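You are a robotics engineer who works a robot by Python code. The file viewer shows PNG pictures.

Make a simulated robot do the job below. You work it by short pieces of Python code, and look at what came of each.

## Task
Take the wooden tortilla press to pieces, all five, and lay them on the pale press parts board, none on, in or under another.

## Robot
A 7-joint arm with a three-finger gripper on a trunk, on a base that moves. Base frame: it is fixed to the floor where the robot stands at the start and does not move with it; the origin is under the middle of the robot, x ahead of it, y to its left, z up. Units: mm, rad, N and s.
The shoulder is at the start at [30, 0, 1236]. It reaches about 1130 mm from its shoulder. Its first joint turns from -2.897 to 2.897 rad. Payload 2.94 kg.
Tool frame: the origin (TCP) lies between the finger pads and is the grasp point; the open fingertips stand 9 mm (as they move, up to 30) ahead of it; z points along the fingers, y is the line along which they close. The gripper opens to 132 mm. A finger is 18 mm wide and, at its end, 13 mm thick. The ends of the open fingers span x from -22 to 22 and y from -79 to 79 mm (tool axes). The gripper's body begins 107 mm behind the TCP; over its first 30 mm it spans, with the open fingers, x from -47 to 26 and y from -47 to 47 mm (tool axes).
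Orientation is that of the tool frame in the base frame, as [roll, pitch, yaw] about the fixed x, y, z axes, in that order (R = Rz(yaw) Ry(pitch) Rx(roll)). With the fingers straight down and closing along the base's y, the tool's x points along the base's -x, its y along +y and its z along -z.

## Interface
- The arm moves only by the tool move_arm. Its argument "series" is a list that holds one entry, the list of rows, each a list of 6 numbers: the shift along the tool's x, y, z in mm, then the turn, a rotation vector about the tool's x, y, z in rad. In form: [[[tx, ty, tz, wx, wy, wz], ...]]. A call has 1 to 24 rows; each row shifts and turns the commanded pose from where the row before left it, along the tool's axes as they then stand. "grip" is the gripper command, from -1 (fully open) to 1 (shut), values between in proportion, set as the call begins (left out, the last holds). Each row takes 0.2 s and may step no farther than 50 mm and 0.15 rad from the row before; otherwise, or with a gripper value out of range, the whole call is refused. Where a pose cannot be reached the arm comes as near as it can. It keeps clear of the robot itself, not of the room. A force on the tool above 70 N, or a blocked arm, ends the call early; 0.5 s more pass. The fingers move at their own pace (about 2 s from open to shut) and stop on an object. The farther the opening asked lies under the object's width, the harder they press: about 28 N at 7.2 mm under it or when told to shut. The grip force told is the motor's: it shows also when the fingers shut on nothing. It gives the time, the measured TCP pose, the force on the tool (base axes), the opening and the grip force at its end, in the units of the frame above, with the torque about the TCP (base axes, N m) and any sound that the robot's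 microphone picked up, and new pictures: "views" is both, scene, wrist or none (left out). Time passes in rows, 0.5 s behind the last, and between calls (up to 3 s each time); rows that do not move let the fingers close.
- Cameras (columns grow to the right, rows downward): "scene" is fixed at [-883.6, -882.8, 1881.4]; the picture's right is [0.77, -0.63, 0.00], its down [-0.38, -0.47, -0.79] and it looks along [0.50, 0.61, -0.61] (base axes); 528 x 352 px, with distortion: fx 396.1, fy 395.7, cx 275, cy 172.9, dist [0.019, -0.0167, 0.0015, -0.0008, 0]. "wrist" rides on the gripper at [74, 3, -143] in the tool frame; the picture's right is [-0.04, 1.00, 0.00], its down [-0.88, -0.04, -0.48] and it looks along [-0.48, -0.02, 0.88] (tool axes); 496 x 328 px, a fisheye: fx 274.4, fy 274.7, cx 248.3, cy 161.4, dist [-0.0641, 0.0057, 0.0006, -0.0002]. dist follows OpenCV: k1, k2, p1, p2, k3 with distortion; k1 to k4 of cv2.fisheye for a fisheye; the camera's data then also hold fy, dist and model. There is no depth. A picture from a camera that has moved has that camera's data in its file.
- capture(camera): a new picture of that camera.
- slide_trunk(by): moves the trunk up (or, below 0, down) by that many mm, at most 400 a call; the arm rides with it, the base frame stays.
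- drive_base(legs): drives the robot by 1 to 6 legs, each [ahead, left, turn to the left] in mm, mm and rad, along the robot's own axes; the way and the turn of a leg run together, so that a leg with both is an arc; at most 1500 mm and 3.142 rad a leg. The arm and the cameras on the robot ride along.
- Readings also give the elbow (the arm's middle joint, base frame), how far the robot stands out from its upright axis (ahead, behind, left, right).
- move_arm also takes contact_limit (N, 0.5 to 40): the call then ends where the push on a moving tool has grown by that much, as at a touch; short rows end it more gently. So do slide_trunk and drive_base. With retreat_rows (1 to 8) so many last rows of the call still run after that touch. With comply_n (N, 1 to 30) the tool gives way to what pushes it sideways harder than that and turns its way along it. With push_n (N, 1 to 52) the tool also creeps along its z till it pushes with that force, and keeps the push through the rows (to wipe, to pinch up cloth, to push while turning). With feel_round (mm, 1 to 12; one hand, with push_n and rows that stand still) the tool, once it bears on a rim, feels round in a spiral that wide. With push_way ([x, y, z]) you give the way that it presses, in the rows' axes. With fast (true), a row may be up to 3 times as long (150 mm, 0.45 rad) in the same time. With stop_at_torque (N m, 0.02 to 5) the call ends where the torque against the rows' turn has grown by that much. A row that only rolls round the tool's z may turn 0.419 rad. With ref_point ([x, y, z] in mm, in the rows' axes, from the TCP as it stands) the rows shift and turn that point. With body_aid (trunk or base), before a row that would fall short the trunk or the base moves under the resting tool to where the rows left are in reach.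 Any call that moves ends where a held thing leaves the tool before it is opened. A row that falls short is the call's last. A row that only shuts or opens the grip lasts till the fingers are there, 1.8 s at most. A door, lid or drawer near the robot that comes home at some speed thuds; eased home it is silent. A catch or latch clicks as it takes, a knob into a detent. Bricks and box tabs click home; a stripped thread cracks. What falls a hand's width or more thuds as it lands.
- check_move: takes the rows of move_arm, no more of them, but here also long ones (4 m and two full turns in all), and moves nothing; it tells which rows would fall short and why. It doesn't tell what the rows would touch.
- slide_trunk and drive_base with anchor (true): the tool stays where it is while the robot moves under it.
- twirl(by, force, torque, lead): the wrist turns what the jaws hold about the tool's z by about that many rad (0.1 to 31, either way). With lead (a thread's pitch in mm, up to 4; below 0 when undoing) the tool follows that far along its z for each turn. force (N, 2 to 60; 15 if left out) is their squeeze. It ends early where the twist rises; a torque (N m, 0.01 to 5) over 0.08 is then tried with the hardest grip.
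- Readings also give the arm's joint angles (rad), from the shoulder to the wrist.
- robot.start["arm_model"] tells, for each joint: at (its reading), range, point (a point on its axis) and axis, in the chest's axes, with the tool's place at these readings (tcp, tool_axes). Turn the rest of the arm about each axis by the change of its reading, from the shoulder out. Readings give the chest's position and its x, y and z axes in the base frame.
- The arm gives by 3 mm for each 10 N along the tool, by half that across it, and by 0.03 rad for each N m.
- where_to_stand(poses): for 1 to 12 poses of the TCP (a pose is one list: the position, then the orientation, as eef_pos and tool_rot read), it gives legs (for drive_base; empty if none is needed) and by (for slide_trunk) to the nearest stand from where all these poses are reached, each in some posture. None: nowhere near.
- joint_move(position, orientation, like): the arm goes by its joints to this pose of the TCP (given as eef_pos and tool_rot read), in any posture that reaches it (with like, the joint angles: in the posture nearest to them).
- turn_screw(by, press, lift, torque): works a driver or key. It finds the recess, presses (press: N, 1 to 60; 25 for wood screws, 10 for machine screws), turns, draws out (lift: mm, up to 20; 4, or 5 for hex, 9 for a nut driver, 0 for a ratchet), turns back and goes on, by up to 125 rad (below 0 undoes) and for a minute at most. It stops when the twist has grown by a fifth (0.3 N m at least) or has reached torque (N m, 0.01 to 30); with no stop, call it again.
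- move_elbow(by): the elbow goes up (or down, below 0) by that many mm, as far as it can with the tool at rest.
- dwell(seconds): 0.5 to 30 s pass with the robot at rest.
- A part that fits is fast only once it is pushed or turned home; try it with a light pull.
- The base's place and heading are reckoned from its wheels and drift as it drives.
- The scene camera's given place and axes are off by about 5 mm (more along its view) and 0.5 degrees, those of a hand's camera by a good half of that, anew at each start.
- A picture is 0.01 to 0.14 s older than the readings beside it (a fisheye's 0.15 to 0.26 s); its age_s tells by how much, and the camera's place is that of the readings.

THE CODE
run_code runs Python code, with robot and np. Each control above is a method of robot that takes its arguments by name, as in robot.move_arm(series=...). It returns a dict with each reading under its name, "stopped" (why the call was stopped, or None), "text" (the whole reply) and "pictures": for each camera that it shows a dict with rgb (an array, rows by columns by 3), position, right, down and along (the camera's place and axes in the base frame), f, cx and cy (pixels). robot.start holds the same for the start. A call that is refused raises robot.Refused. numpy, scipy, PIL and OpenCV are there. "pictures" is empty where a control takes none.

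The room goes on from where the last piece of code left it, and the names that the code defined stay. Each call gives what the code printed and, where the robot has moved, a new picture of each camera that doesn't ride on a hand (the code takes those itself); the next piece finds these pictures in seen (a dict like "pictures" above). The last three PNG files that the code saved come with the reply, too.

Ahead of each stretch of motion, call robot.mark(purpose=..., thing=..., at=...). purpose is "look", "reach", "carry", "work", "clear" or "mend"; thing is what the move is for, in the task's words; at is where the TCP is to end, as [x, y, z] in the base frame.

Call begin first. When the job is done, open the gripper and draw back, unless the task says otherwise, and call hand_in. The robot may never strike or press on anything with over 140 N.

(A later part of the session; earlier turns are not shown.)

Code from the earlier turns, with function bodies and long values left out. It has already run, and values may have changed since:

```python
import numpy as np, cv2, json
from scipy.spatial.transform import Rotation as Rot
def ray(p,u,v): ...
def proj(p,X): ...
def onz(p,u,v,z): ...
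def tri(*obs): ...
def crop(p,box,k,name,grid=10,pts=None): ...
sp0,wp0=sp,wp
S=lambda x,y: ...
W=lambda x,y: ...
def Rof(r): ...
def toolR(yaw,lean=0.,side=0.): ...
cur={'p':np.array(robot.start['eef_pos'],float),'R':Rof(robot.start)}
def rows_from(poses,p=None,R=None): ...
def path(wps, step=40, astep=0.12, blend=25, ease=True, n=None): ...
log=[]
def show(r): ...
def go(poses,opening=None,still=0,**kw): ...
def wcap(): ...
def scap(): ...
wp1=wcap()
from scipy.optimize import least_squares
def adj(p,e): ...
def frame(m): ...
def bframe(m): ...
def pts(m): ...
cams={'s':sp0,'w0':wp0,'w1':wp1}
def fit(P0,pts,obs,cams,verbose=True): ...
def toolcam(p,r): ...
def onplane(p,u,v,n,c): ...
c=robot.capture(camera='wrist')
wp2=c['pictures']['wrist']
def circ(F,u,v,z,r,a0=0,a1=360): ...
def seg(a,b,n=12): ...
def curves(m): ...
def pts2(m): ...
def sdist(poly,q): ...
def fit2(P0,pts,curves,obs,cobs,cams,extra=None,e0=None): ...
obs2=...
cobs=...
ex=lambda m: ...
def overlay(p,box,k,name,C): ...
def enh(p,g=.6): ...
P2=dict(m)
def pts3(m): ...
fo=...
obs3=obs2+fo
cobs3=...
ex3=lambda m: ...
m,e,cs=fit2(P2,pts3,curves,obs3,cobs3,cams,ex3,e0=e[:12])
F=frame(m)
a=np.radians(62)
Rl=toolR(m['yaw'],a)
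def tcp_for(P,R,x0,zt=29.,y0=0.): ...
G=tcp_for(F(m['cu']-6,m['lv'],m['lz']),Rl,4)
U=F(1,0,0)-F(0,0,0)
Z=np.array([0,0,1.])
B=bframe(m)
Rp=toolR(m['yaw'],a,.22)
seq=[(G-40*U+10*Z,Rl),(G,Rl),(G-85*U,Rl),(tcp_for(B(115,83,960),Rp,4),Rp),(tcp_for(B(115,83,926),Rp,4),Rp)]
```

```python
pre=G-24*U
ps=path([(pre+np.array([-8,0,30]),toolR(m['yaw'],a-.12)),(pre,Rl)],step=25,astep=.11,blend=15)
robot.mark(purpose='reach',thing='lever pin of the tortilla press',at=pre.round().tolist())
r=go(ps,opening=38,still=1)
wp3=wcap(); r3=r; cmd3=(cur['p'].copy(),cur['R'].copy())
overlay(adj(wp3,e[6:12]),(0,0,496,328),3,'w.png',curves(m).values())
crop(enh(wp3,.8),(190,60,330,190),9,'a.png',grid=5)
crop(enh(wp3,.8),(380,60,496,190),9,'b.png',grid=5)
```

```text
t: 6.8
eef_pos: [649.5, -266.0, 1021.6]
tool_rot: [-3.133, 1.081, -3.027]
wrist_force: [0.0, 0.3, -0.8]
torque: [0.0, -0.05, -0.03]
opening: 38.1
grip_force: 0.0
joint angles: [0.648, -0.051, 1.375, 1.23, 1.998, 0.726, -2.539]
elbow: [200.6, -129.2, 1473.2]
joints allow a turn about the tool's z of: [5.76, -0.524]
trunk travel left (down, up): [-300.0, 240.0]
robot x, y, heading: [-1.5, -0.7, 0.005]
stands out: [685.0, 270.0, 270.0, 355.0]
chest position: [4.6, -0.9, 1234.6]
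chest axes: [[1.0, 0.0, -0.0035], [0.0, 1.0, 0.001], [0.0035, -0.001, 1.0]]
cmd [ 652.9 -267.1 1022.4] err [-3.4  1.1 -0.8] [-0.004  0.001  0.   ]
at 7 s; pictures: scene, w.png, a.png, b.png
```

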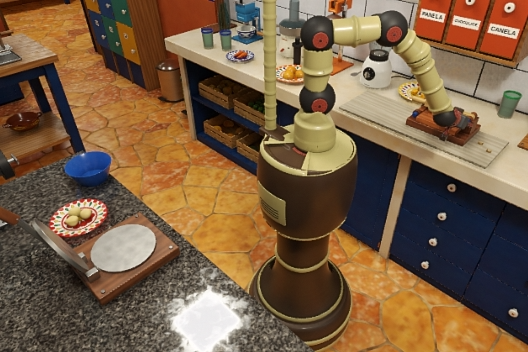

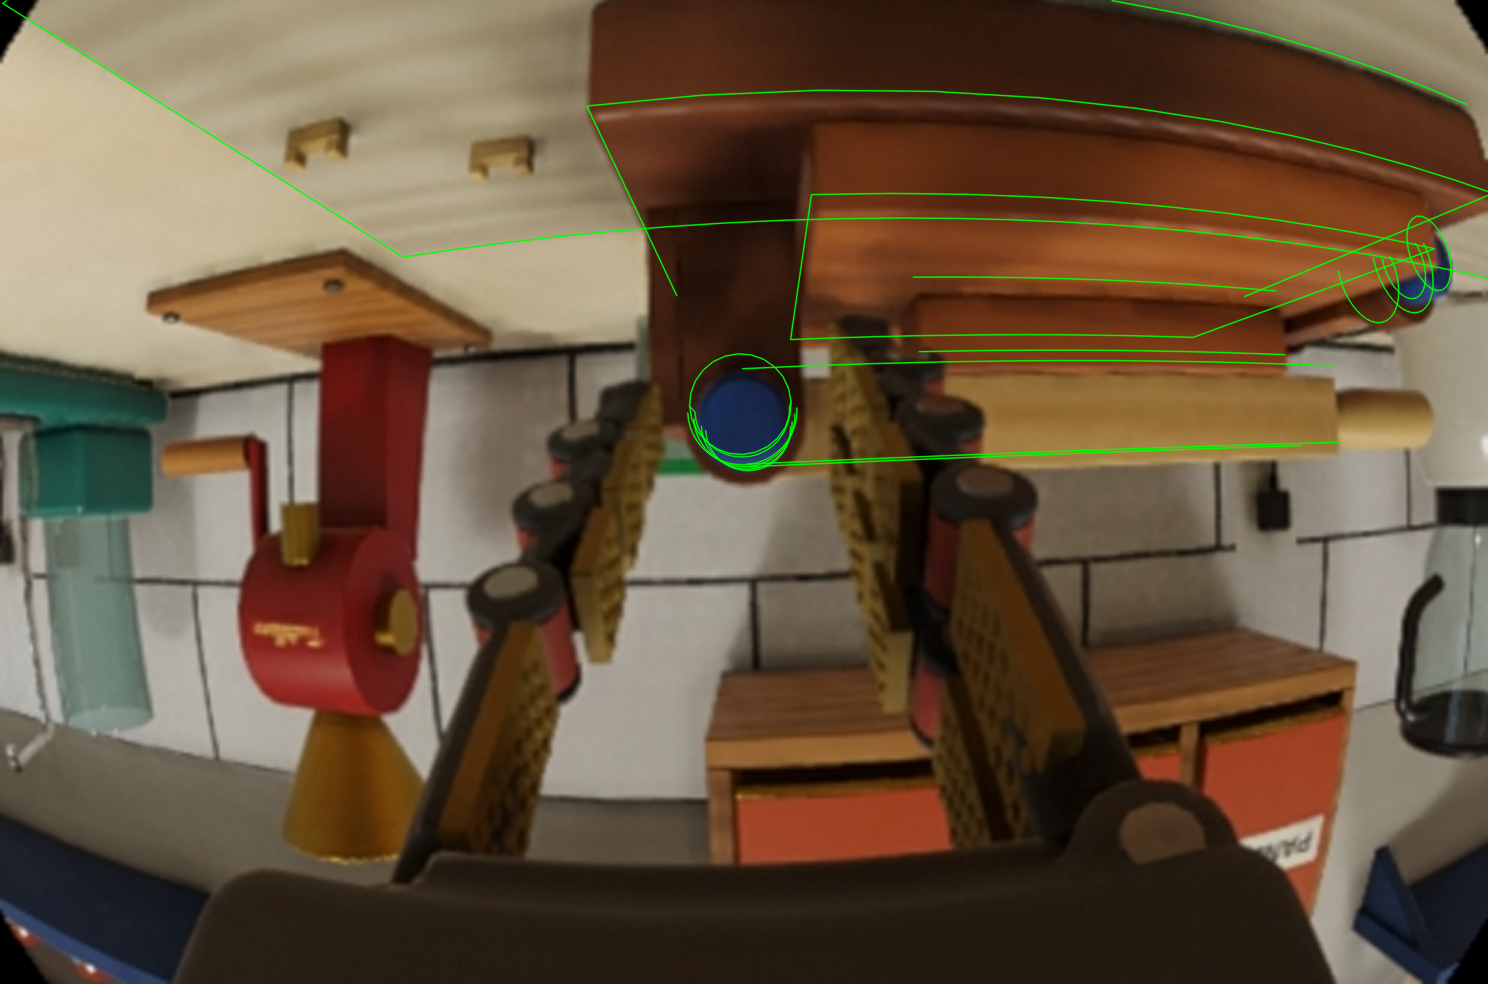

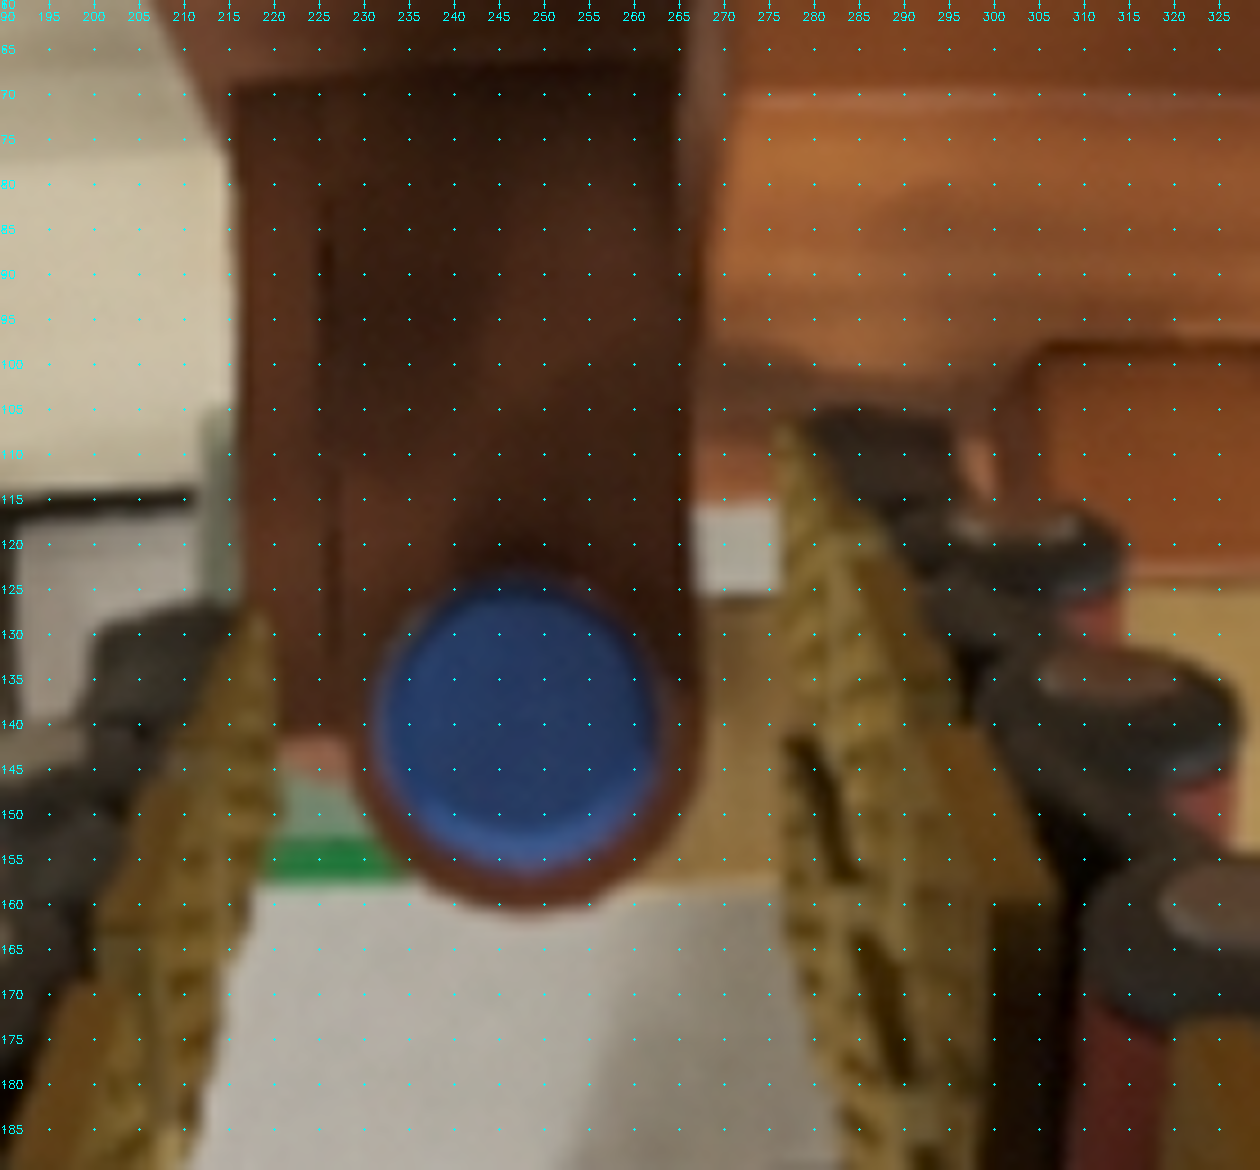

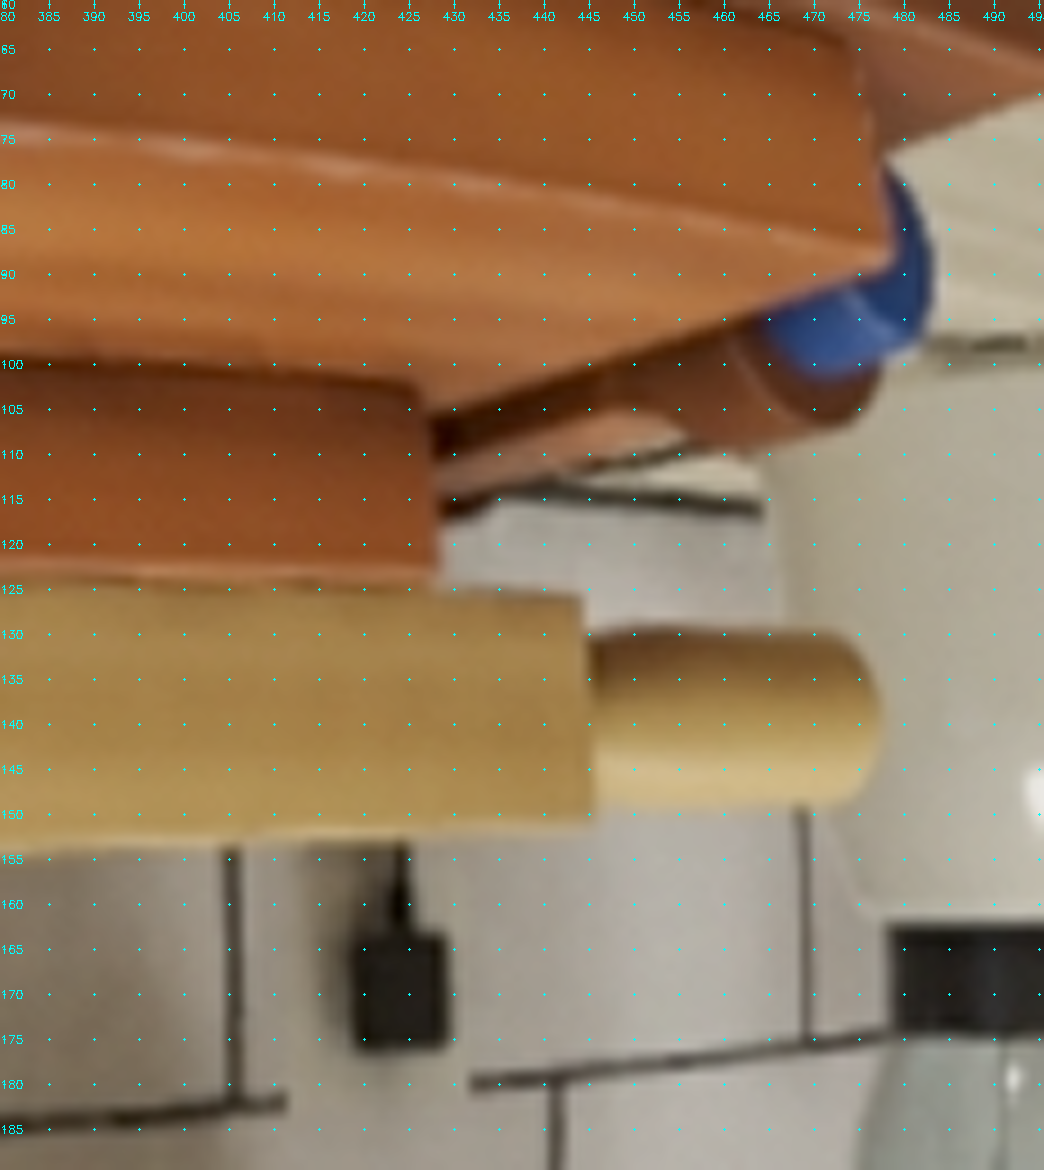

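```python
crop(enh(wp3,.9),(80,0,220,100),10,'a.png',grid=5)
crop(enh(wp3,.8),(255,0,496,110),6,'b.png',grid=10)
```

```text
at 7 s; pictures: a.png, b.png
```

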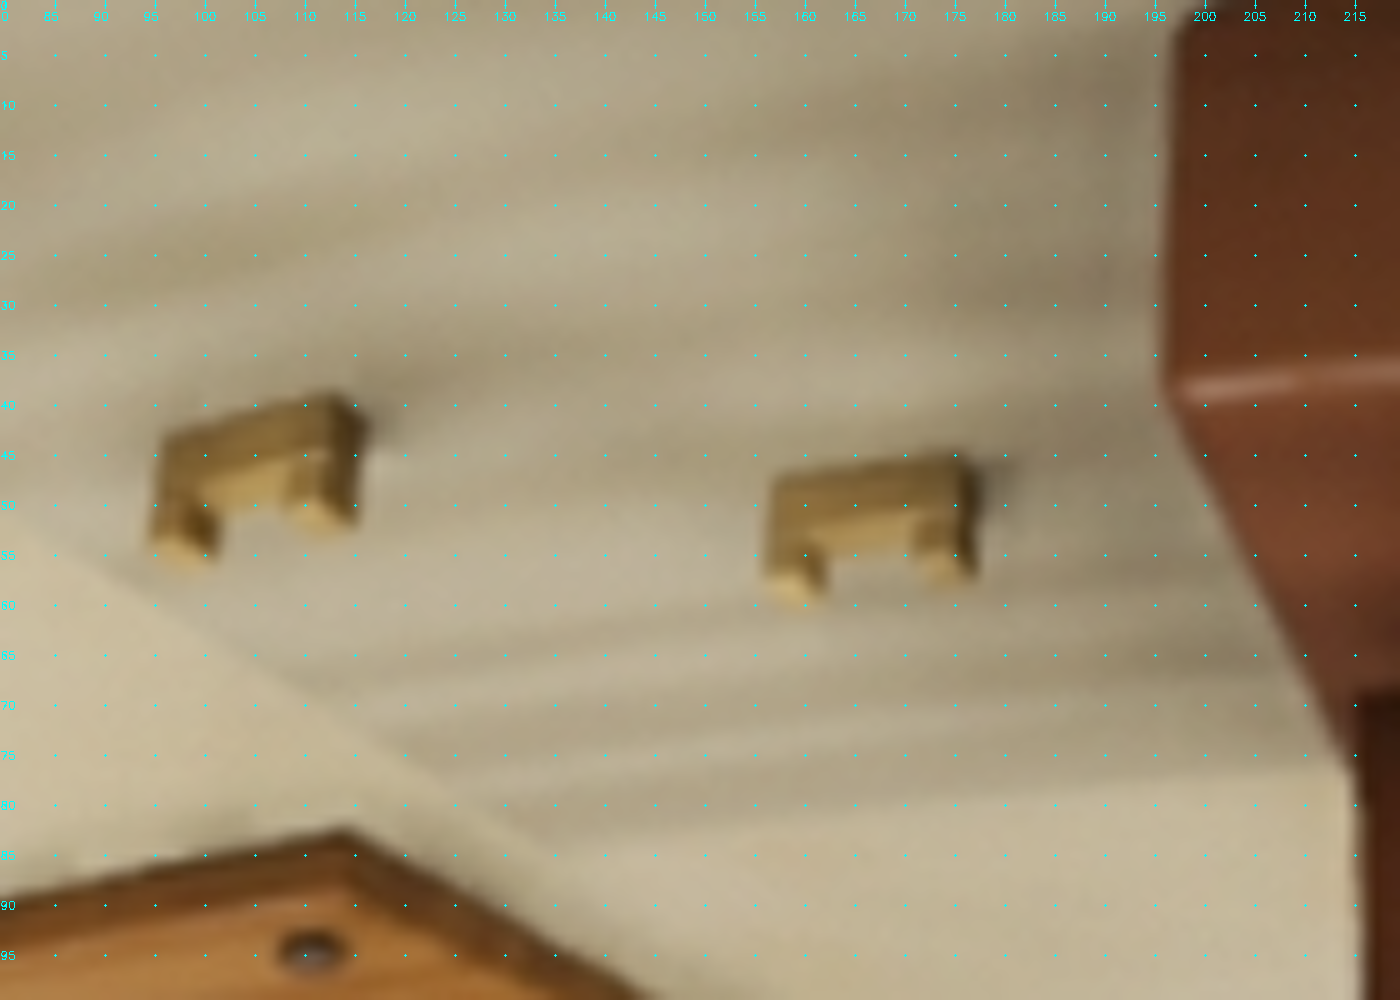

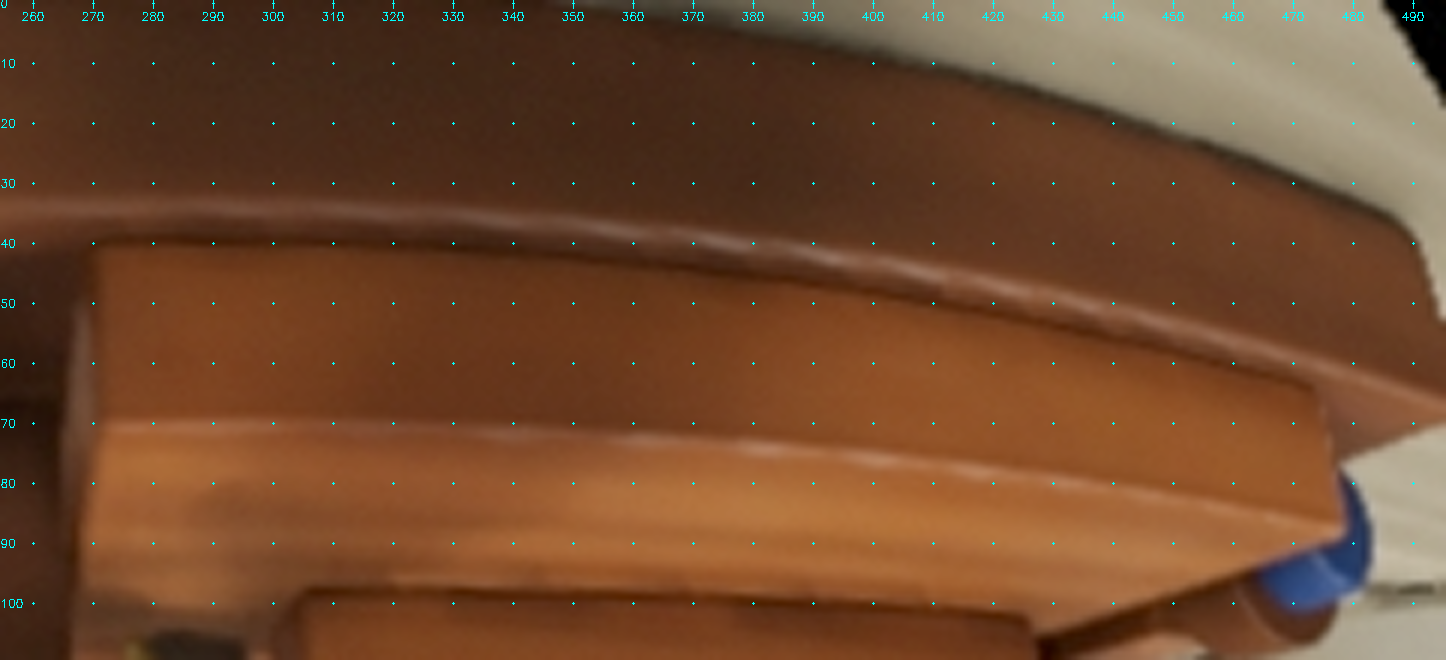

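```python
import inspect
cams['w3']=wp3
P3=dict(m);P3.update(hr2=12,hl2=15,pzb=m['zt']+1,z2=29,rw=10,rd=4,rh=11,kz=m['hz']+14)
def curves4(m):
    C=curves(m);F=frame(m)
    C['hf']=circ(F,m['hu'],m['hv'],m['hz'],m['hr2']);C['hb']=circ(F,m['hu']+m['hl2'],m['hv'],m['hz'],m['hr2'],-40,180)
    C['pfb']=seg(F(m['pu'],m['pv0'],m['pzb']),F(m['pu'],m['pv1'],m['pzb']))
    return C
def pts4(m):
    X=pts3(m);F=frame(m);B=bframe(m)
    X['prb']=F(m['pu'],m['pv0'],m['pzb']);X['plb']=F(m['pu'],m['pv1'],m['pzb'])
    for k in'12':
        X[f'r{k}a']=B(m[f'r{k}u']-m['rd'],m[f'r{k}v']-m['rw'],m['zb']);X[f'r{k}b']=B(m[f'r{k}u']-m['rd'],m[f'r{k}v']+m['rw'],m['zb'])
        X[f'r{k}c']=B(m[f'r{k}u']-m['rd'],m[f'r{k}v']-m['rw'],m['zb']+m['rh']);X[f'r{k}d']=B(m[f'r{k}u']+m['rd'],m[f'r{k}v']+m['rw'],m['zb']+m['rh'])
    h=19.05+m['yo']
    X['ms0']=np.array([m['pw'],-h,m['z2']]);X['ms1']=np.array([-m['pw'],-h,m['z2']]);X['md0']=np.array([m['pc']+m['pw'],h,m['z2']]);X['md2']=np.array([-m['pc']+m['pw'],h,m['z2']])
    return X
obs4=obs3+[('ch','w3',215.3,69.3),('post0','w3',216.5,141.7,1),('frt','w3',195.8,39),('prt','w3',271,71),('prb','w3',270.3,40.7),('plt','w3',479,88),('plb','w3',474.5,63.5),('plb','w2',406.5,51.8,1),
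('ribl0','w3',426.5,102.3),('ribl1','w3',428.3,123.5),('ribr0','w3',304.5,97.7),('lvend0','w3',444,125.8),('lvend1','w3',445.7,151),('lvtip','w3',475,139.5,1.5),('flb','w3',490,36.5,1.),('bfr','w3',134,84.5,1.),
('r1a','w3',95.7,43.2),('r1b','w3',113,38.6),('r1c','w3',94.2,54),('r1d','w3',115.3,52),('r2a','w3',156.7,47),('r2b','w3',175.3,44.8),('r2c','w3',155.7,57.3),('r2d','w3',177.3,57.3),
('r1a','w2',143,64.7),('r1b','w2',155.3,63),('r2a','w2',182.5,82),('r2b','w2',195.7,80.8),('r2d','w2',196.5,89),
('ms0','wt',219.5,127.3),('ms1','wt',221.3,150.3),('md0','wt',275.5,106.3),('md2','wt',276.3,141.3)]
cobs4=cobs3+[('lf','w3',247.5,123),('lf','w3',231,139),('lf','w3',263.2,139.5),('lf','w3',236.5,127),('lf','w3',258.5,127),('lb','w3',248,156.8),
('cu','w3',248,161.2),('cu','w3',228,143.5),('cu','w3',268,142),('cu','w3',233.5,155),('cu','w3',263,154.5),
('ltf','w3',400,153),('ltf','w3',270,158),('lbf','w3',400,124.3),('lbf','w3',270,125.8),
('hf','w3',478,78),('hf','w3',483.3,89),('hf','w3',481.5,97.5),('hf','w3',473,92),('hb','w3',464.5,95),('hb','w3',469,100.5),('hb','w3',472,101.5),
('hcu','w3',460.5,97.5),('hcu','w3',465,103),('hcu','w3',472,107),('hcu','w3',477.5,101),('hcu2','w3',462,110),('hcu2','w3',455,107),
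('bft','w3',300,34),('bft','w3',400,43.5),('bft','w3',480,62.5),('bfb','w3',400,8.5),('bfb','w3',460,25.5),('pft','w3',330,70.5),('pft','w3',420,78.5),('pfb','w3',330,41),('pfb','w3',420,51.5),
('pls','w3',450,98.5),('pls','w3',465,93.3),('bls','w3',488,73),('brs','w3',205,57.5),('brs','w3',213,74),('rbb','w3',360,98),('pbk','w3',272,115.7),('bdb','w3',200,77.5),('bdr','w3',100,62.5)]
ex4=lambda m:ex3(m)+[(m['z2']-m['z1'])/1,(m['hcu']-m['hu']-m['hl2']-.5)/1]
src=None
def fit2(P0,pts,curves,obs,cobs,cams,extra=None,e0=None,vs=(1.,.002)):
    keys=list(P0); wn=[k for k in cams if k[0]=='w']
    def un(x):
        m=dict(zip(keys,x)); e=x[len(keys):]
        cs={k:(adj(c,e[:6]) if k[0]=='s' else adj(adj(c,e[6:12]),e[12+6*wn.index(k):18+6*wn.index(k)])) for k,c in cams.items()}
        return m,e,cs
    sig=np.r_[[5,5,8],[.008]*3,[2.5]*3,[.005]*3,([vs[0]]*3+[vs[1]]*3)*len(wn)]
    og={}
    for i,o in enumerate(obs): og.setdefault(o[1],[]).append(i)
    O=np.array([o[2:4] for o in obs],float);Sg=np.array([o[4] if len(o)>4 else .6 for o in obs])[:,None]
    def res(x):
        m,e,cs=un(x);X=pts(m);C=curves(m);pc={};rc=[];rp=np.zeros_like(O)
        for k,ii in og.items(): rp[ii]=proj(cs[k],[X[obs[i][0]] for i in ii])
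        for o in cobs:
            if o[:2] not in pc: pc[o[:2]]=proj(cs[o[1]],C[o[0]])
            rc.append(sdist(pc[o[:2]],np.array(o[2:4]))/.45)
        return np.r_[((rp-O)/Sg).ravel(),rc,e/sig,(x[:len(keys)]-np.array(list(P0.values())))/30,extra(m) if extra else []]
    x0=np.r_[list(P0.values()),np.zeros(len(sig))]
    if e0 is not None: x0[len(keys):len(keys)+len(e0)]=e0
    o=least_squares(res,x0,loss='soft_l1',f_scale=1.5,x_scale='jac',max_nfev=25); m,e,cs=un(o.x)
    sd=np.sqrt(np.diag(np.linalg.inv(o.jac.T@o.jac)))
    print(' '.join(f'{k}={m[k]:.{3 if "yaw" in k else 1}f}({sd[i]:.{3 if "yaw" in k else 1}f})' for i,k in enumerate(keys)))
    for k,v in zip(['s','mount']+wn,e.reshape(-1,6)): print(k,v[:3].round(1),v[3:].round(4))
    rr=o.fun[:2*len(obs)].reshape(-1,2); print([(ob[0],ob[1],r.round(1).tolist()) for ob,r in zip(obs,rr) if np.abs(r).max()>2])
    print([(ob,round(float(r),1)) for ob,r in zip(cobs,o.fun[2*len(obs):]) if abs(r)>2])
    return m,e,cs
m,e,cs=fit2(P3,pts4,curves4,obs4,cobs4,cams,ex4,e0=e[:12])
def toolpose(cw,ct):
    A=np.stack([cw[k] for k in('right','down','along')],1);Bm=np.stack([ct[k] for k in('right','down','along')],1)
    R=A@np.linalg.inv(Bm);R=Rot.from_matrix(R).as_matrix();return cw['position']-R@ct['position'],R
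pt,Rt=toolpose(cs['w3'],cs['wt']);print('true tool',pt,Rot.from_matrix(Rt@cur['R'].T).as_rotvec(),'cmd',cur['p'])
F=frame(m);B=bframe(m);U=F(1,0,0)-F(0,0,0);V=F(0,1,0)-F(0,0,0)
print('head front in tool',Rt.T@(F(m['lu'],m['lv'],m['lz'])-pt),'cheek',Rt.T@(F(m['cu'],m['lv'],m['lz'])-pt),'axis',Rt.T@U)
overlay(cs['w3'],(190,0,496,170),5,'a.png',curves4(m).values())
```

```text
ox=648.3(1.5) oy=-296.2(1.3) yaw=0.111(0.003) zb=912.1(1.8) zt=945.9(1.6) L=272.9(1.4) D=175.5(1.3) pu=4.1(0.5) pv0=46.8(0.4) pv1=232.2(1.1) pz=970.0(1.6) lu=41.9(0.6) lv=29.1(0.3) lz=1008.8(1.5) hu=23.1(0.8) hv=252.1(1.3) hz=962.1(1.7) bx=587.0(1.7) by=-432.3(1.6) byaw=0.110(0.003) BD=257.6(1.7) BL=730.5(3.6) r1u=116.2(1.2) r1v=32.6(0.7) r2u=152.6(1.2) r2v=82.7(0.8) rz=916.2(1.9) cu=57.5(0.6) cv0=4.3(0.4) hl=14.9(0.7) hr=12.1(0.2) cr=15.6(0.2) cu2=73.5(0.7) cu3=100.5(1.1) cu4=118.0(0.9) lvu0=76.0(0.6) lvu1=100.9(0.8) lvz0=994.9(1.5) lvz1=1022.5(1.5) lvv1=239.1(1.2) lvv2=308.0(2.4) lvr=11.0(30.0) lvs=-0.1(0.2) ribu0=75.6(0.7) ribu1=99.9(1.5) ribv0=79.9(0.7) ribv1=214.6(1.1) ribz=992.8(1.6) hcu=38.5(0.8) hcu2=58.4(0.9) hcr=17.4(0.5) pu1=171.4(1.2) postz=1008.2(1.5) z0=8.3(0.6) z1=28.7(0.8) pw=8.6(0.1) pc=13.0(0.2) yo=0.2(0.2) hr2=11.7(0.4) hl2=14.9(0.7) pzb=947.9(1.6) z2=28.4(1.0) rw=9.7(0.2) rd=3.6(0.4) rh=10.6(0.5) kz=975.0(30.0)
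s [ 1.8  1.6 -0.9] [-0.0054  0.002   0.01  ]
mount [ 0.6  0.9 -1.8] [ 0.0085 -0.0042  0.0061]
w0 [-0.5  0.7  0.4] [-0.0011 -0.0006 -0.0006]
w1 [ 0.3  0.5 -0. ] [-0.0002  0.0001  0.    ]
w2 [ 0.5  0.1 -0.8] [ 0.0028 -0.0001  0.0027]
wt [-0.1 -0.2  0.5] [ 0.0004 -0.0002  0.0013]
w3 [-0.1 -1.  -0.4] [-0.0004  0.0003 -0.0025]
[('prt', 'w1', [0.0, 2.1]), ('flb', 'w2', [-2.3, -0.9]), ('lvend0', 'w1', [-2.2, -0.1]), ('ch', 'w3', [-0.2, -3.0])]
[(('ltf', 'w0', 340, 265.5), 2.0), (('bfb', 'w2', 360, 30.3), -2.0)]
true tool [ 650.05328972 -265.86734808 1022.06678238] [-0.00554173  0.00615087  0.00527938] cmd [ 652.85788466 -267.07978417 1022.43777816]
head front in tool [-5.83864285 -0.90876825 38.6436254 ] cheek [-13.26534382  -0.93357539  52.38785075] axis [-0.47538714 -0.00158792  0.87977528]
at 7 s; pictures: a.png
```

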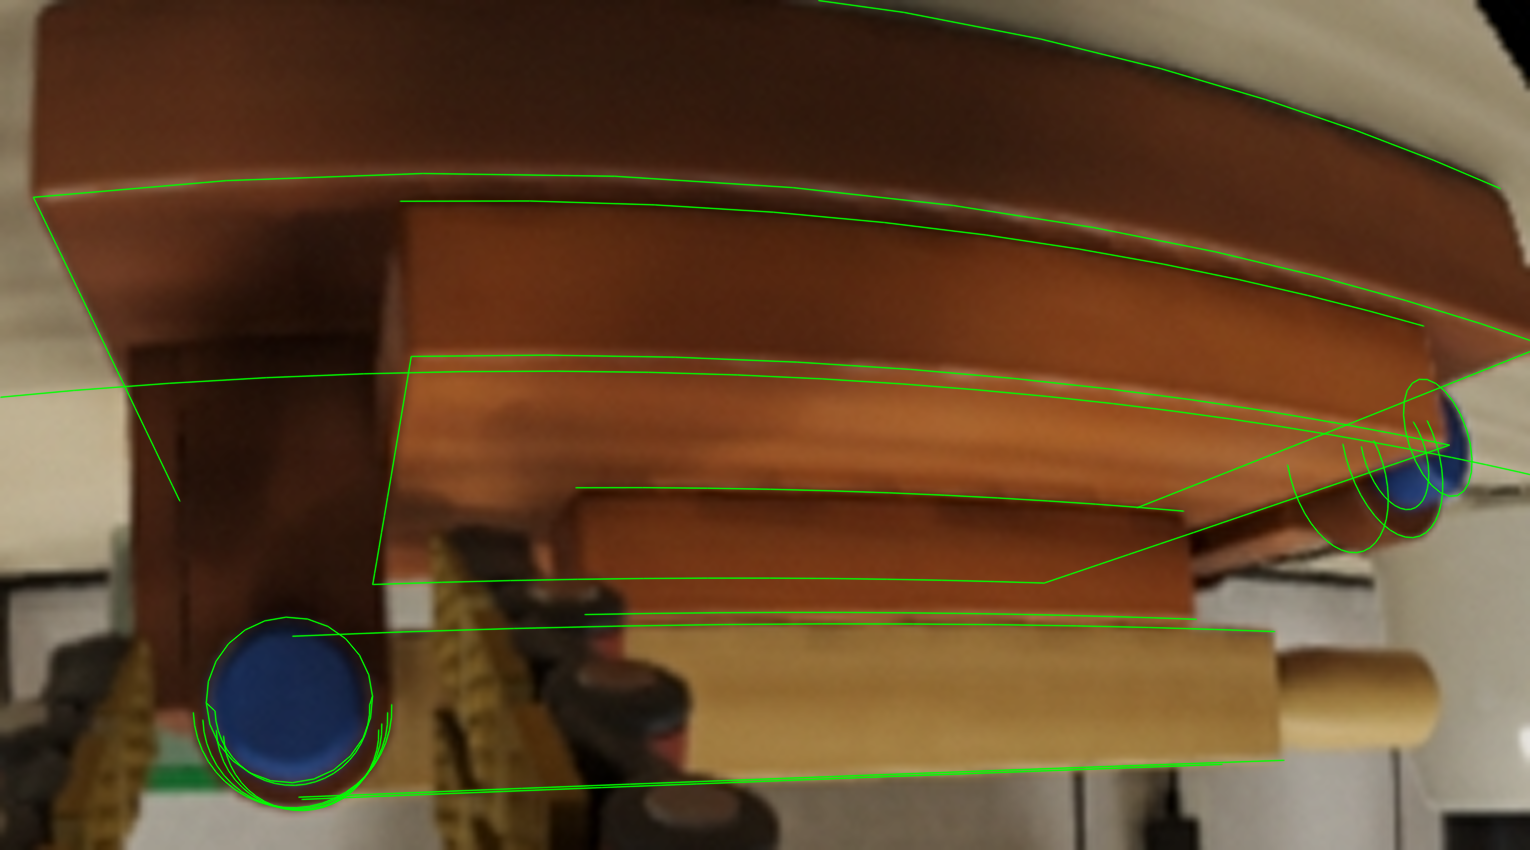

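```python
d_tool=Rt.T@(F(m['cu']-6.3,m['lv'],m['lz'])-pt)-np.array([4,0,28.6]);print(d_tool)
G=cur['p']+cur['R']@d_tool; Rl=cur['R'].copy()
off=cur['p']-pt   # commanded minus true, in this posture
Rp=toolR(m['byaw'],a,.2)
seq=[(G,Rl),(G-75*U,Rl),(tcp_for(B(58,32.6,960),Rp,4)+off,Rp),(tcp_for(B(58,32.6,926),Rp,4)+off,Rp)]
print(robot.check_move(series=[rows_from(seq)])['text'])
robot.mark(purpose='reach',thing='lever pin of the tortilla press',at=G.round().tolist())
r=go(path([(G,Rl)],n=4),opening=33,contact_limit=4)
wp4=wcap()
crop(enh(wp4,.8),(190,80,320,190),9,'a.png',grid=5)
```

```text
[-14.27040486  -0.92357151  18.24526647]
every row is in reach
t: 8.3
eef_pos: [675.8, -262.7, 1028.3]
tool_rot: [-3.137, 1.075, -3.029]
wrist_force: [-0.8, -0.2, 0.2]
torque: [0.01, 0.0, -0.02]
opening: 32.5
grip_force: 0.1
joint angles: [0.616, -0.012, 1.346, 1.189, 1.998, 0.695, -2.505]
elbow: [214.8, -131.6, 1470.1]
joints allow a turn about the tool's z of: [5.76, -0.698]
trunk travel left (down, up): [-300.0, 240.0]
robot x, y, heading: [-1.5, -0.7, 0.005]
stands out: [710.0, 270.0, 270.0, 354.0]
chest position: [5.1, -1.0, 1234.6]
chest axes: [[1.0, 0.0, -0.0039], [0.0, 1.0, 0.0011], [0.0039, -0.0011, 1.0]]
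cmd [ 675.6 -265.6 1026.5] err [0.2 2.9 1.8] [-0.003  0.007  0.002]
at 8 s; pictures: scene, a.png
```

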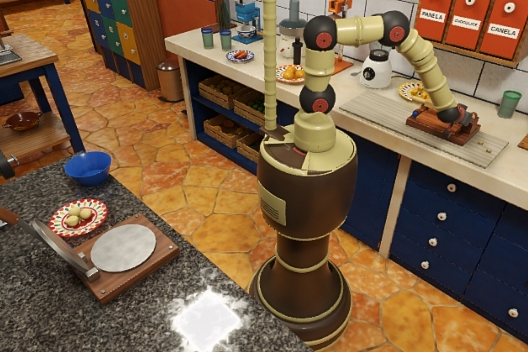

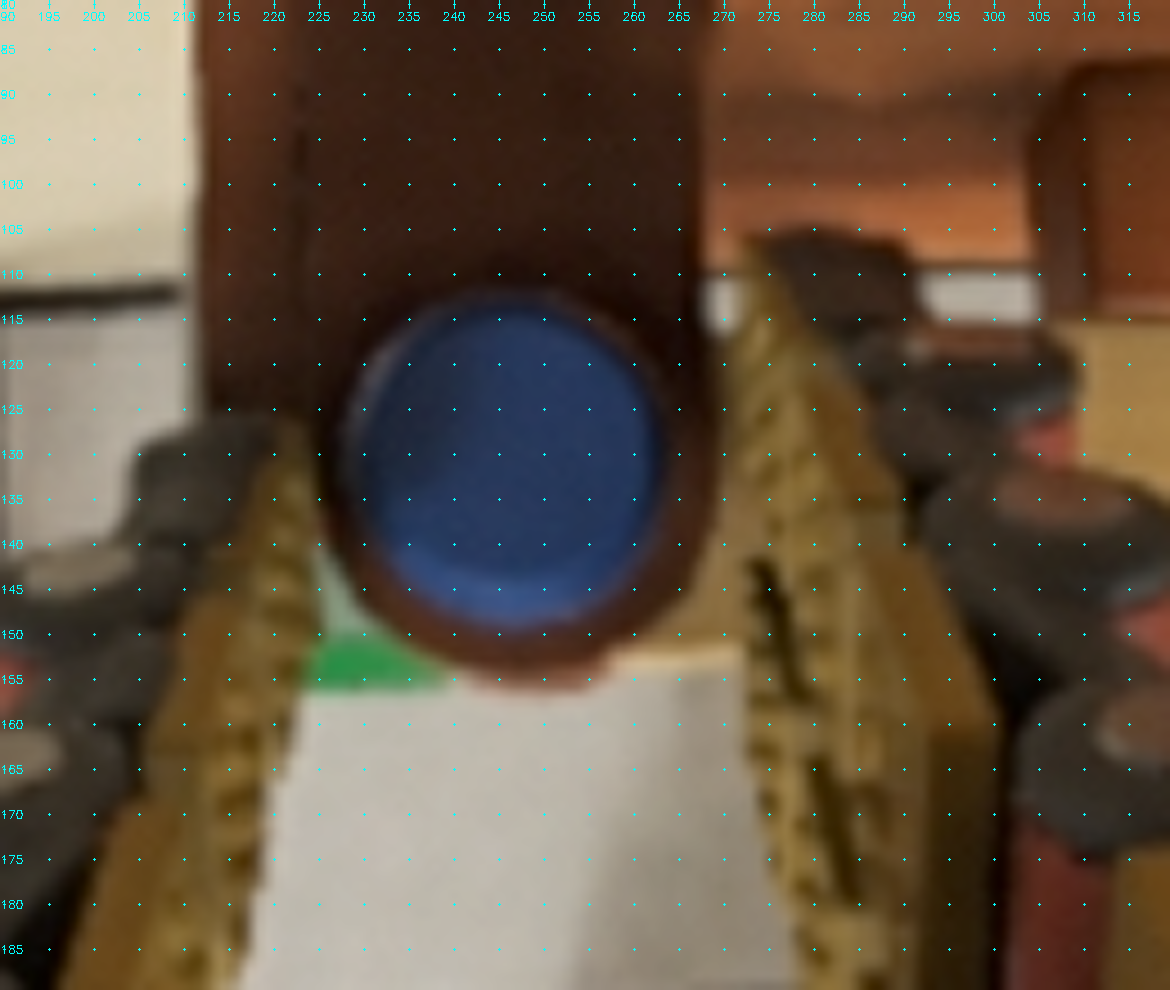

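```python
def posefit(p,pobs,cobs_,X,C,sig=(1.5,.002)):
    p0=adj(p,e[6:12])
    def res(x):
        q=adj(p0,x)
        return np.r_[np.concatenate([(proj(q,X[o[0]])[0]-o[1:3])/.7 for o in pobs]) if pobs else [],[sdist(proj(q,C[o[0]]),np.array(o[1:3]))/.45 for o in cobs_],x/np.array([sig[0]]*3+[sig[1]]*3)]
    o=least_squares(res,np.zeros(6),x_scale='jac');print('corr',o.x.round(4),'res',o.fun.round(1));return adj(p0,o.x)
q4=posefit(wp4,[('ribr0',308.5,87)],[('lf',246,111.3),('lf',227.6,130),('lf',263.5,130),('lb',247,149.5),('cu',248,156.5),('cu',269.3,135),('cu',230,148.5),('ltf',268,153.5),('lbf',315,115.5)],pts4(m),curves4(m))
pt4,Rt4=toolpose(q4,cs['wt']);print(pt4,cur['p'])
print('want [4,0,28.6]:',Rt4.T@(F(m['cu']-6.3,m['lv'],m['lz'])-pt4))
```

```text
corr [ 2.5811e+00 -3.3848e+00 -1.4187e+00  2.1000e-03  1.0000e-03 -1.0000e-04] res [ 0.9 -2.2 -1.6  1.4  2.3  2.1 -2.3 -1.  -0.4  1.4 -0.7  1.7 -2.3 -0.9
  1.1  0.5 -0.1]
[ 674.24289395 -263.09527241 1025.64566007] [ 675.63528901 -265.56295554 1026.47216402]
want [4,0,28.6]: [ 4.4120489  -0.9677119  27.13225991]
at 8 s; pictures: none, as the robot has not moved
```

```python
G=cur['p']+cur['R']@np.array([.6,-1.0,-.8])
r=go([(G,Rl)],opening=14,still=4)
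wp5=wcap()
crop(enh(wp5,.8),(190,80,320,190),9,'a.png',grid=5)
```

```text
t: 9.4
eef_pos: [673.1, -264.9, 1026.4]
tool_rot: [3.13, 1.08, -3.042]
wrist_force: [-1.4, 0.9, 0.5]
mean force: [-0.81, 0.73, 0.45]
torque: [0.0, 0.01, 0.04]
opening: 24.2
grip_force: 25.9
joint angles: [0.623, -0.009, 1.347, 1.189, 1.993, 0.709, -2.501]
elbow: [212.5, -133.1, 1469.2]
joints allow a turn about the tool's z of: [5.76, -0.698]
trunk travel left (down, up): [-300.0, 240.0]
robot x, y, heading: [-1.5, -0.7, 0.005]
stands out: [707.0, 270.0, 271.0, 357.0]
chest position: [4.7, -0.7, 1234.6]
chest axes: [[1.0, 0.0, -0.0035], [0.0, 1.0, 0.0009], [0.0035, -0.0009, 1.0]]
cmd [ 674.8 -266.7 1026.3] err [-1.7  1.8  0.1] [0.005 0.003 0.003]
at 9 s; pictures: scene, a.png
```

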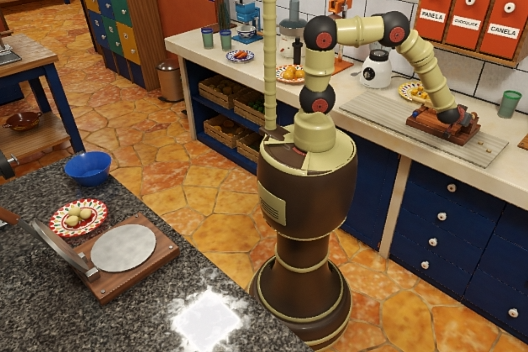

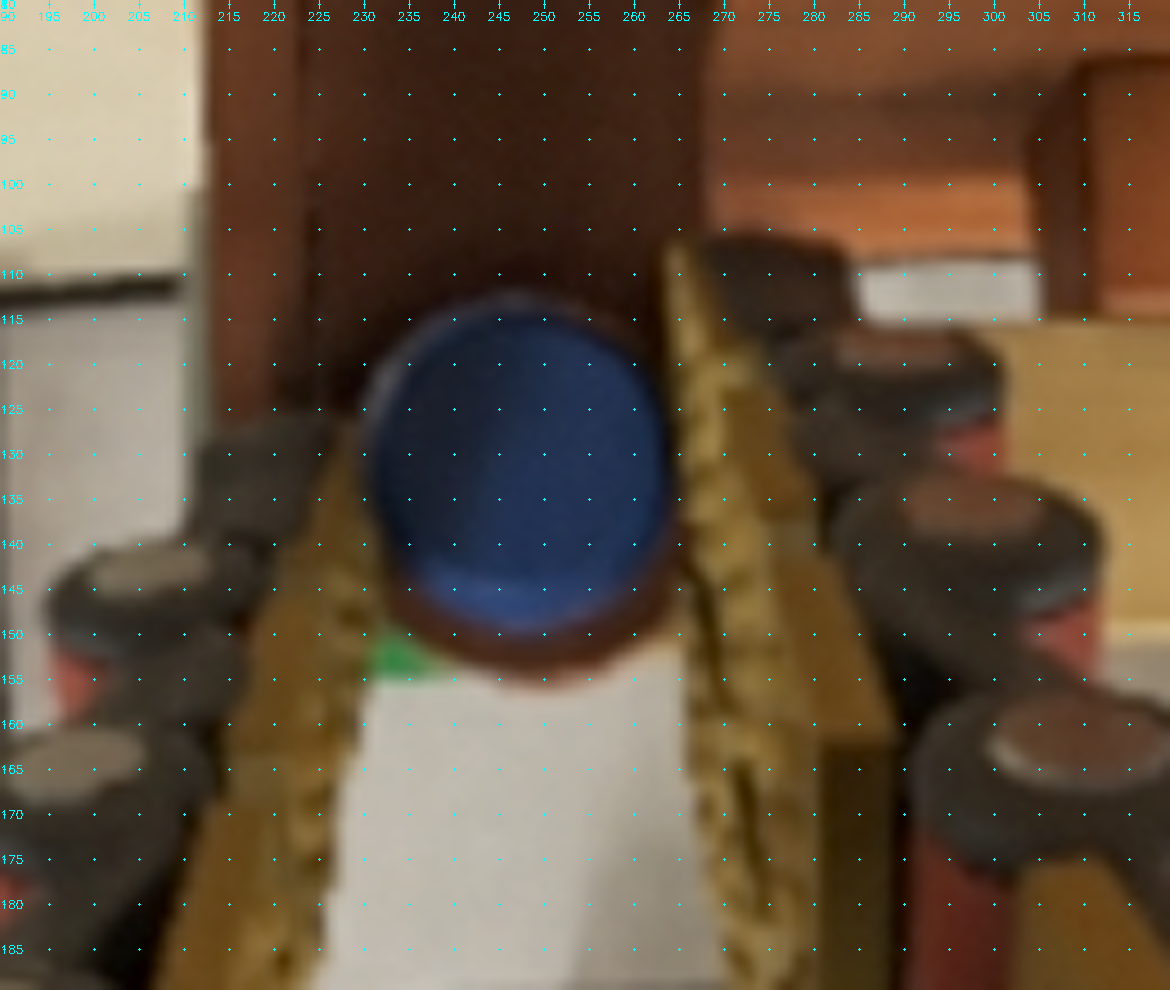

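```python
robot.mark(purpose='work',thing='lever pin of the tortilla press',at=(G-74*U).round().tolist())
r=go(path([(G-30*U,Rl)],n=6),contact_limit=15)
wp6=wcap()
crop(enh(wp6,.8),(150,0,496,200),4,'a.png',grid=0)
```

```text
t: 11.3
eef_pos: [645.0, -268.2, 1028.5]
tool_rot: [3.129, 1.078, -3.044]
wrist_force: [-0.5, 0.7, 0.1]
torque: [0.02, 0.05, 0.05]
opening: 24.2
grip_force: 25.7
joint angles: [0.665, -0.066, 1.37, 1.246, 1.969, 0.735, -2.513]
elbow: [196.5, -131.6, 1478.3]
joints allow a turn about the tool's z of: [5.76, -0.524]
trunk travel left (down, up): [-300.0, 240.0]
robot x, y, heading: [-1.5, -0.7, 0.005]
stands out: [679.0, 270.0, 270.0, 360.0]
chest position: [4.8, -0.9, 1234.6]
chest axes: [[1.0, 0.0, -0.0037], [0.0, 1.0, 0.001], [0.0037, -0.001, 1.0]]
cmd [ 644.9 -270.  1026.3] err [0.1 1.8 2.2] [0.005 0.005 0.002]
at 11 s; pictures: scene, a.png
```

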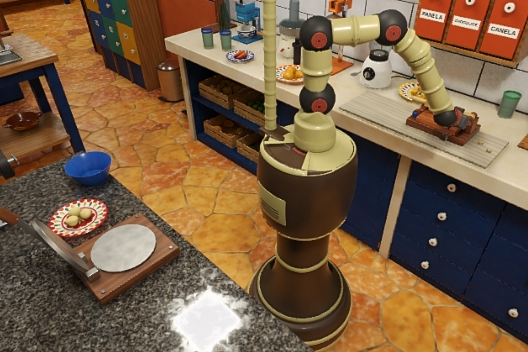

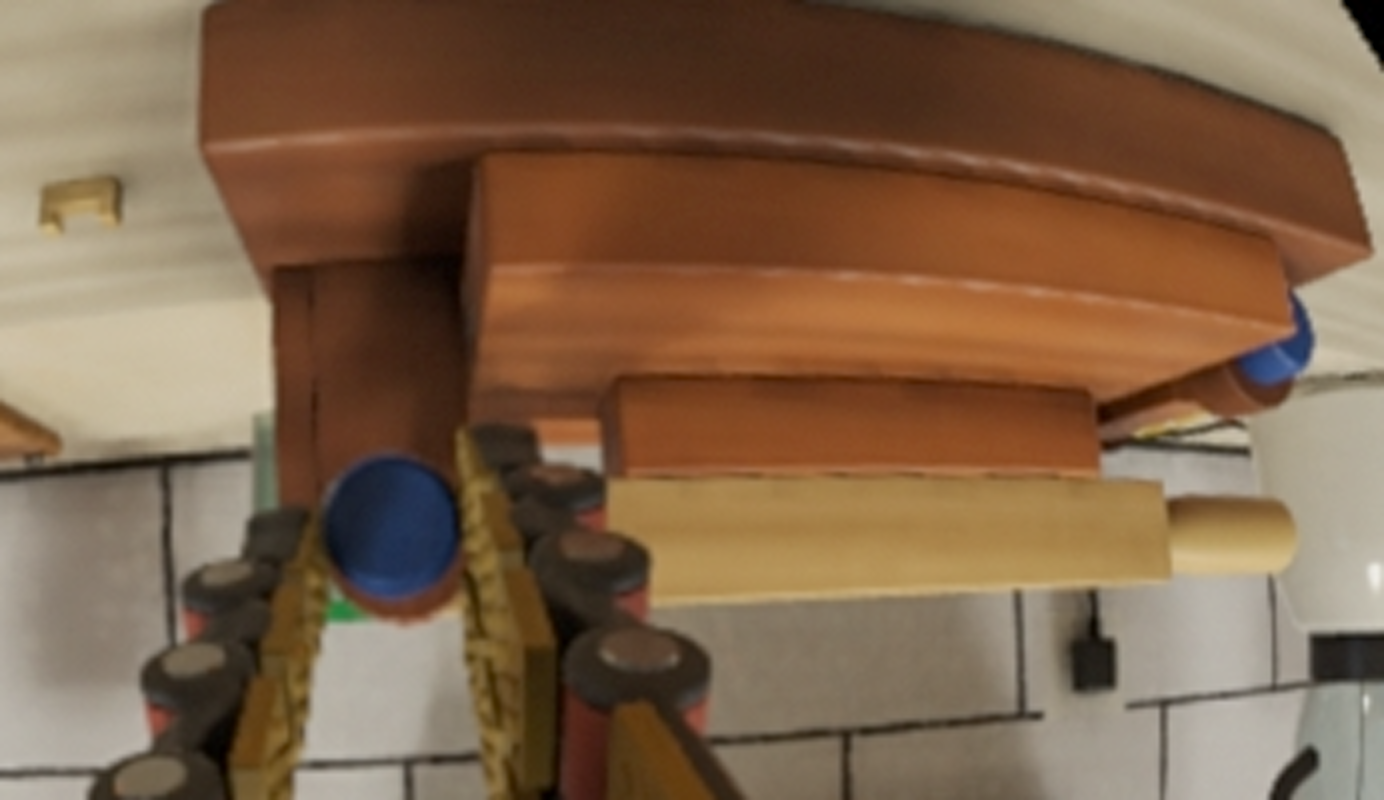

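```python
off=np.array([1.5,-2.,0])
robot.mark(purpose='work',thing='lever pin of the tortilla press',at=(G-84*U).round().tolist())
r=go(path([(G-84*U,Rl)],n=4,ease=False),contact_limit=12)
assert not r['stopped'] and r['opening']>22
wp7=wcap()
Rp=toolR(m['byaw'],a,.2)
PL=tcp_for(B(60,m['r1v'],m['zb']+12),Rp,5,28.6)+off
hov=PL+38*Z
robot.mark(purpose='carry',thing='lever pin of the tortilla press',at=PL.round().tolist())
r=go(path([(G-88*U-55*V,toolR(m['yaw'],a,.08)),(hov+10*Z-12*U,Rp),(hov,Rp)],step=28,blend=22))
wp8=wcap();sp8=scap()
overlay(adj(wp8,e[6:12]),(0,0,496,328),3,'w.png',[np.array([pts4(m)[k] for k in('r1c','r1a','r1b','r1d')]),seg(B(0,m['r1v'],m['zb']),B(200,m['r1v'],m['zb']))])
crop(sp8,(420,90,528,180),10,'s.png')
crop(enh(wp7,.8),(190,80,320,190),6,'a.png',grid=5)
```

```text
t: 13.9
eef_pos: [588.6, -274.5, 1028.2]
tool_rot: [3.131, 1.082, -3.041]
wrist_force: [-0.1, 0.5, 0.0]
torque: [0.02, 0.04, -0.01]
opening: 24.2
grip_force: 25.5
joint angles: [0.75, -0.168, 1.415, 1.347, 1.927, 0.798, -2.555]
elbow: [168.2, -126.9, 1486.3]
joints allow a turn about the tool's z of: [5.934, -0.524]
trunk travel left (down, up): [-300.0, 240.0]
robot x, y, heading: [-1.5, -0.7, 0.005]
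stands out: [623.0, 270.0, 270.0, 364.0]
chest position: [4.6, -1.6, 1233.4]
chest axes: [[1.0, 0.0, -0.003], [0.0, 1.0, 0.0011], [0.003, -0.0011, 1.0]]
cmd [ 591.3 -275.9 1026.3] err [-2.7  1.4  1.9] [0.005 0.001 0.003]
t: 16.0
eef_pos: [619.9, -397.8, 982.1]
tool_rot: [2.736, 1.041, 2.897]
wrist_force: [-0.5, 0.2, 1.0]
torque: [0.01, 0.06, 0.02]
opening: 24.2
grip_force: 25.9
joint angles: [0.901, 0.318, 1.183, 1.021, 1.634, 0.925, -2.208]
elbow: [215.4, -231.9, 1420.2]
joints allow a turn about the tool's z of: [5.411, -1.047]
trunk travel left (down, up): [-300.0, 240.0]
robot x, y, heading: [-1.5, -0.7, 0.005]
stands out: [655.0, 270.0, 270.0, 515.0]
chest position: [4.4, -2.3, 1234.0]
chest axes: [[1.0, 0.0, -0.0038], [0.0, 1.0, 0.0024], [0.0038, -0.0024, 1.0]]
cmd [ 622.2 -401.3  979.6] err [-2.3  3.5  2.5] [0.    0.005 0.002]
at 16 s; pictures: scene, w.png, s.png, a.png
```

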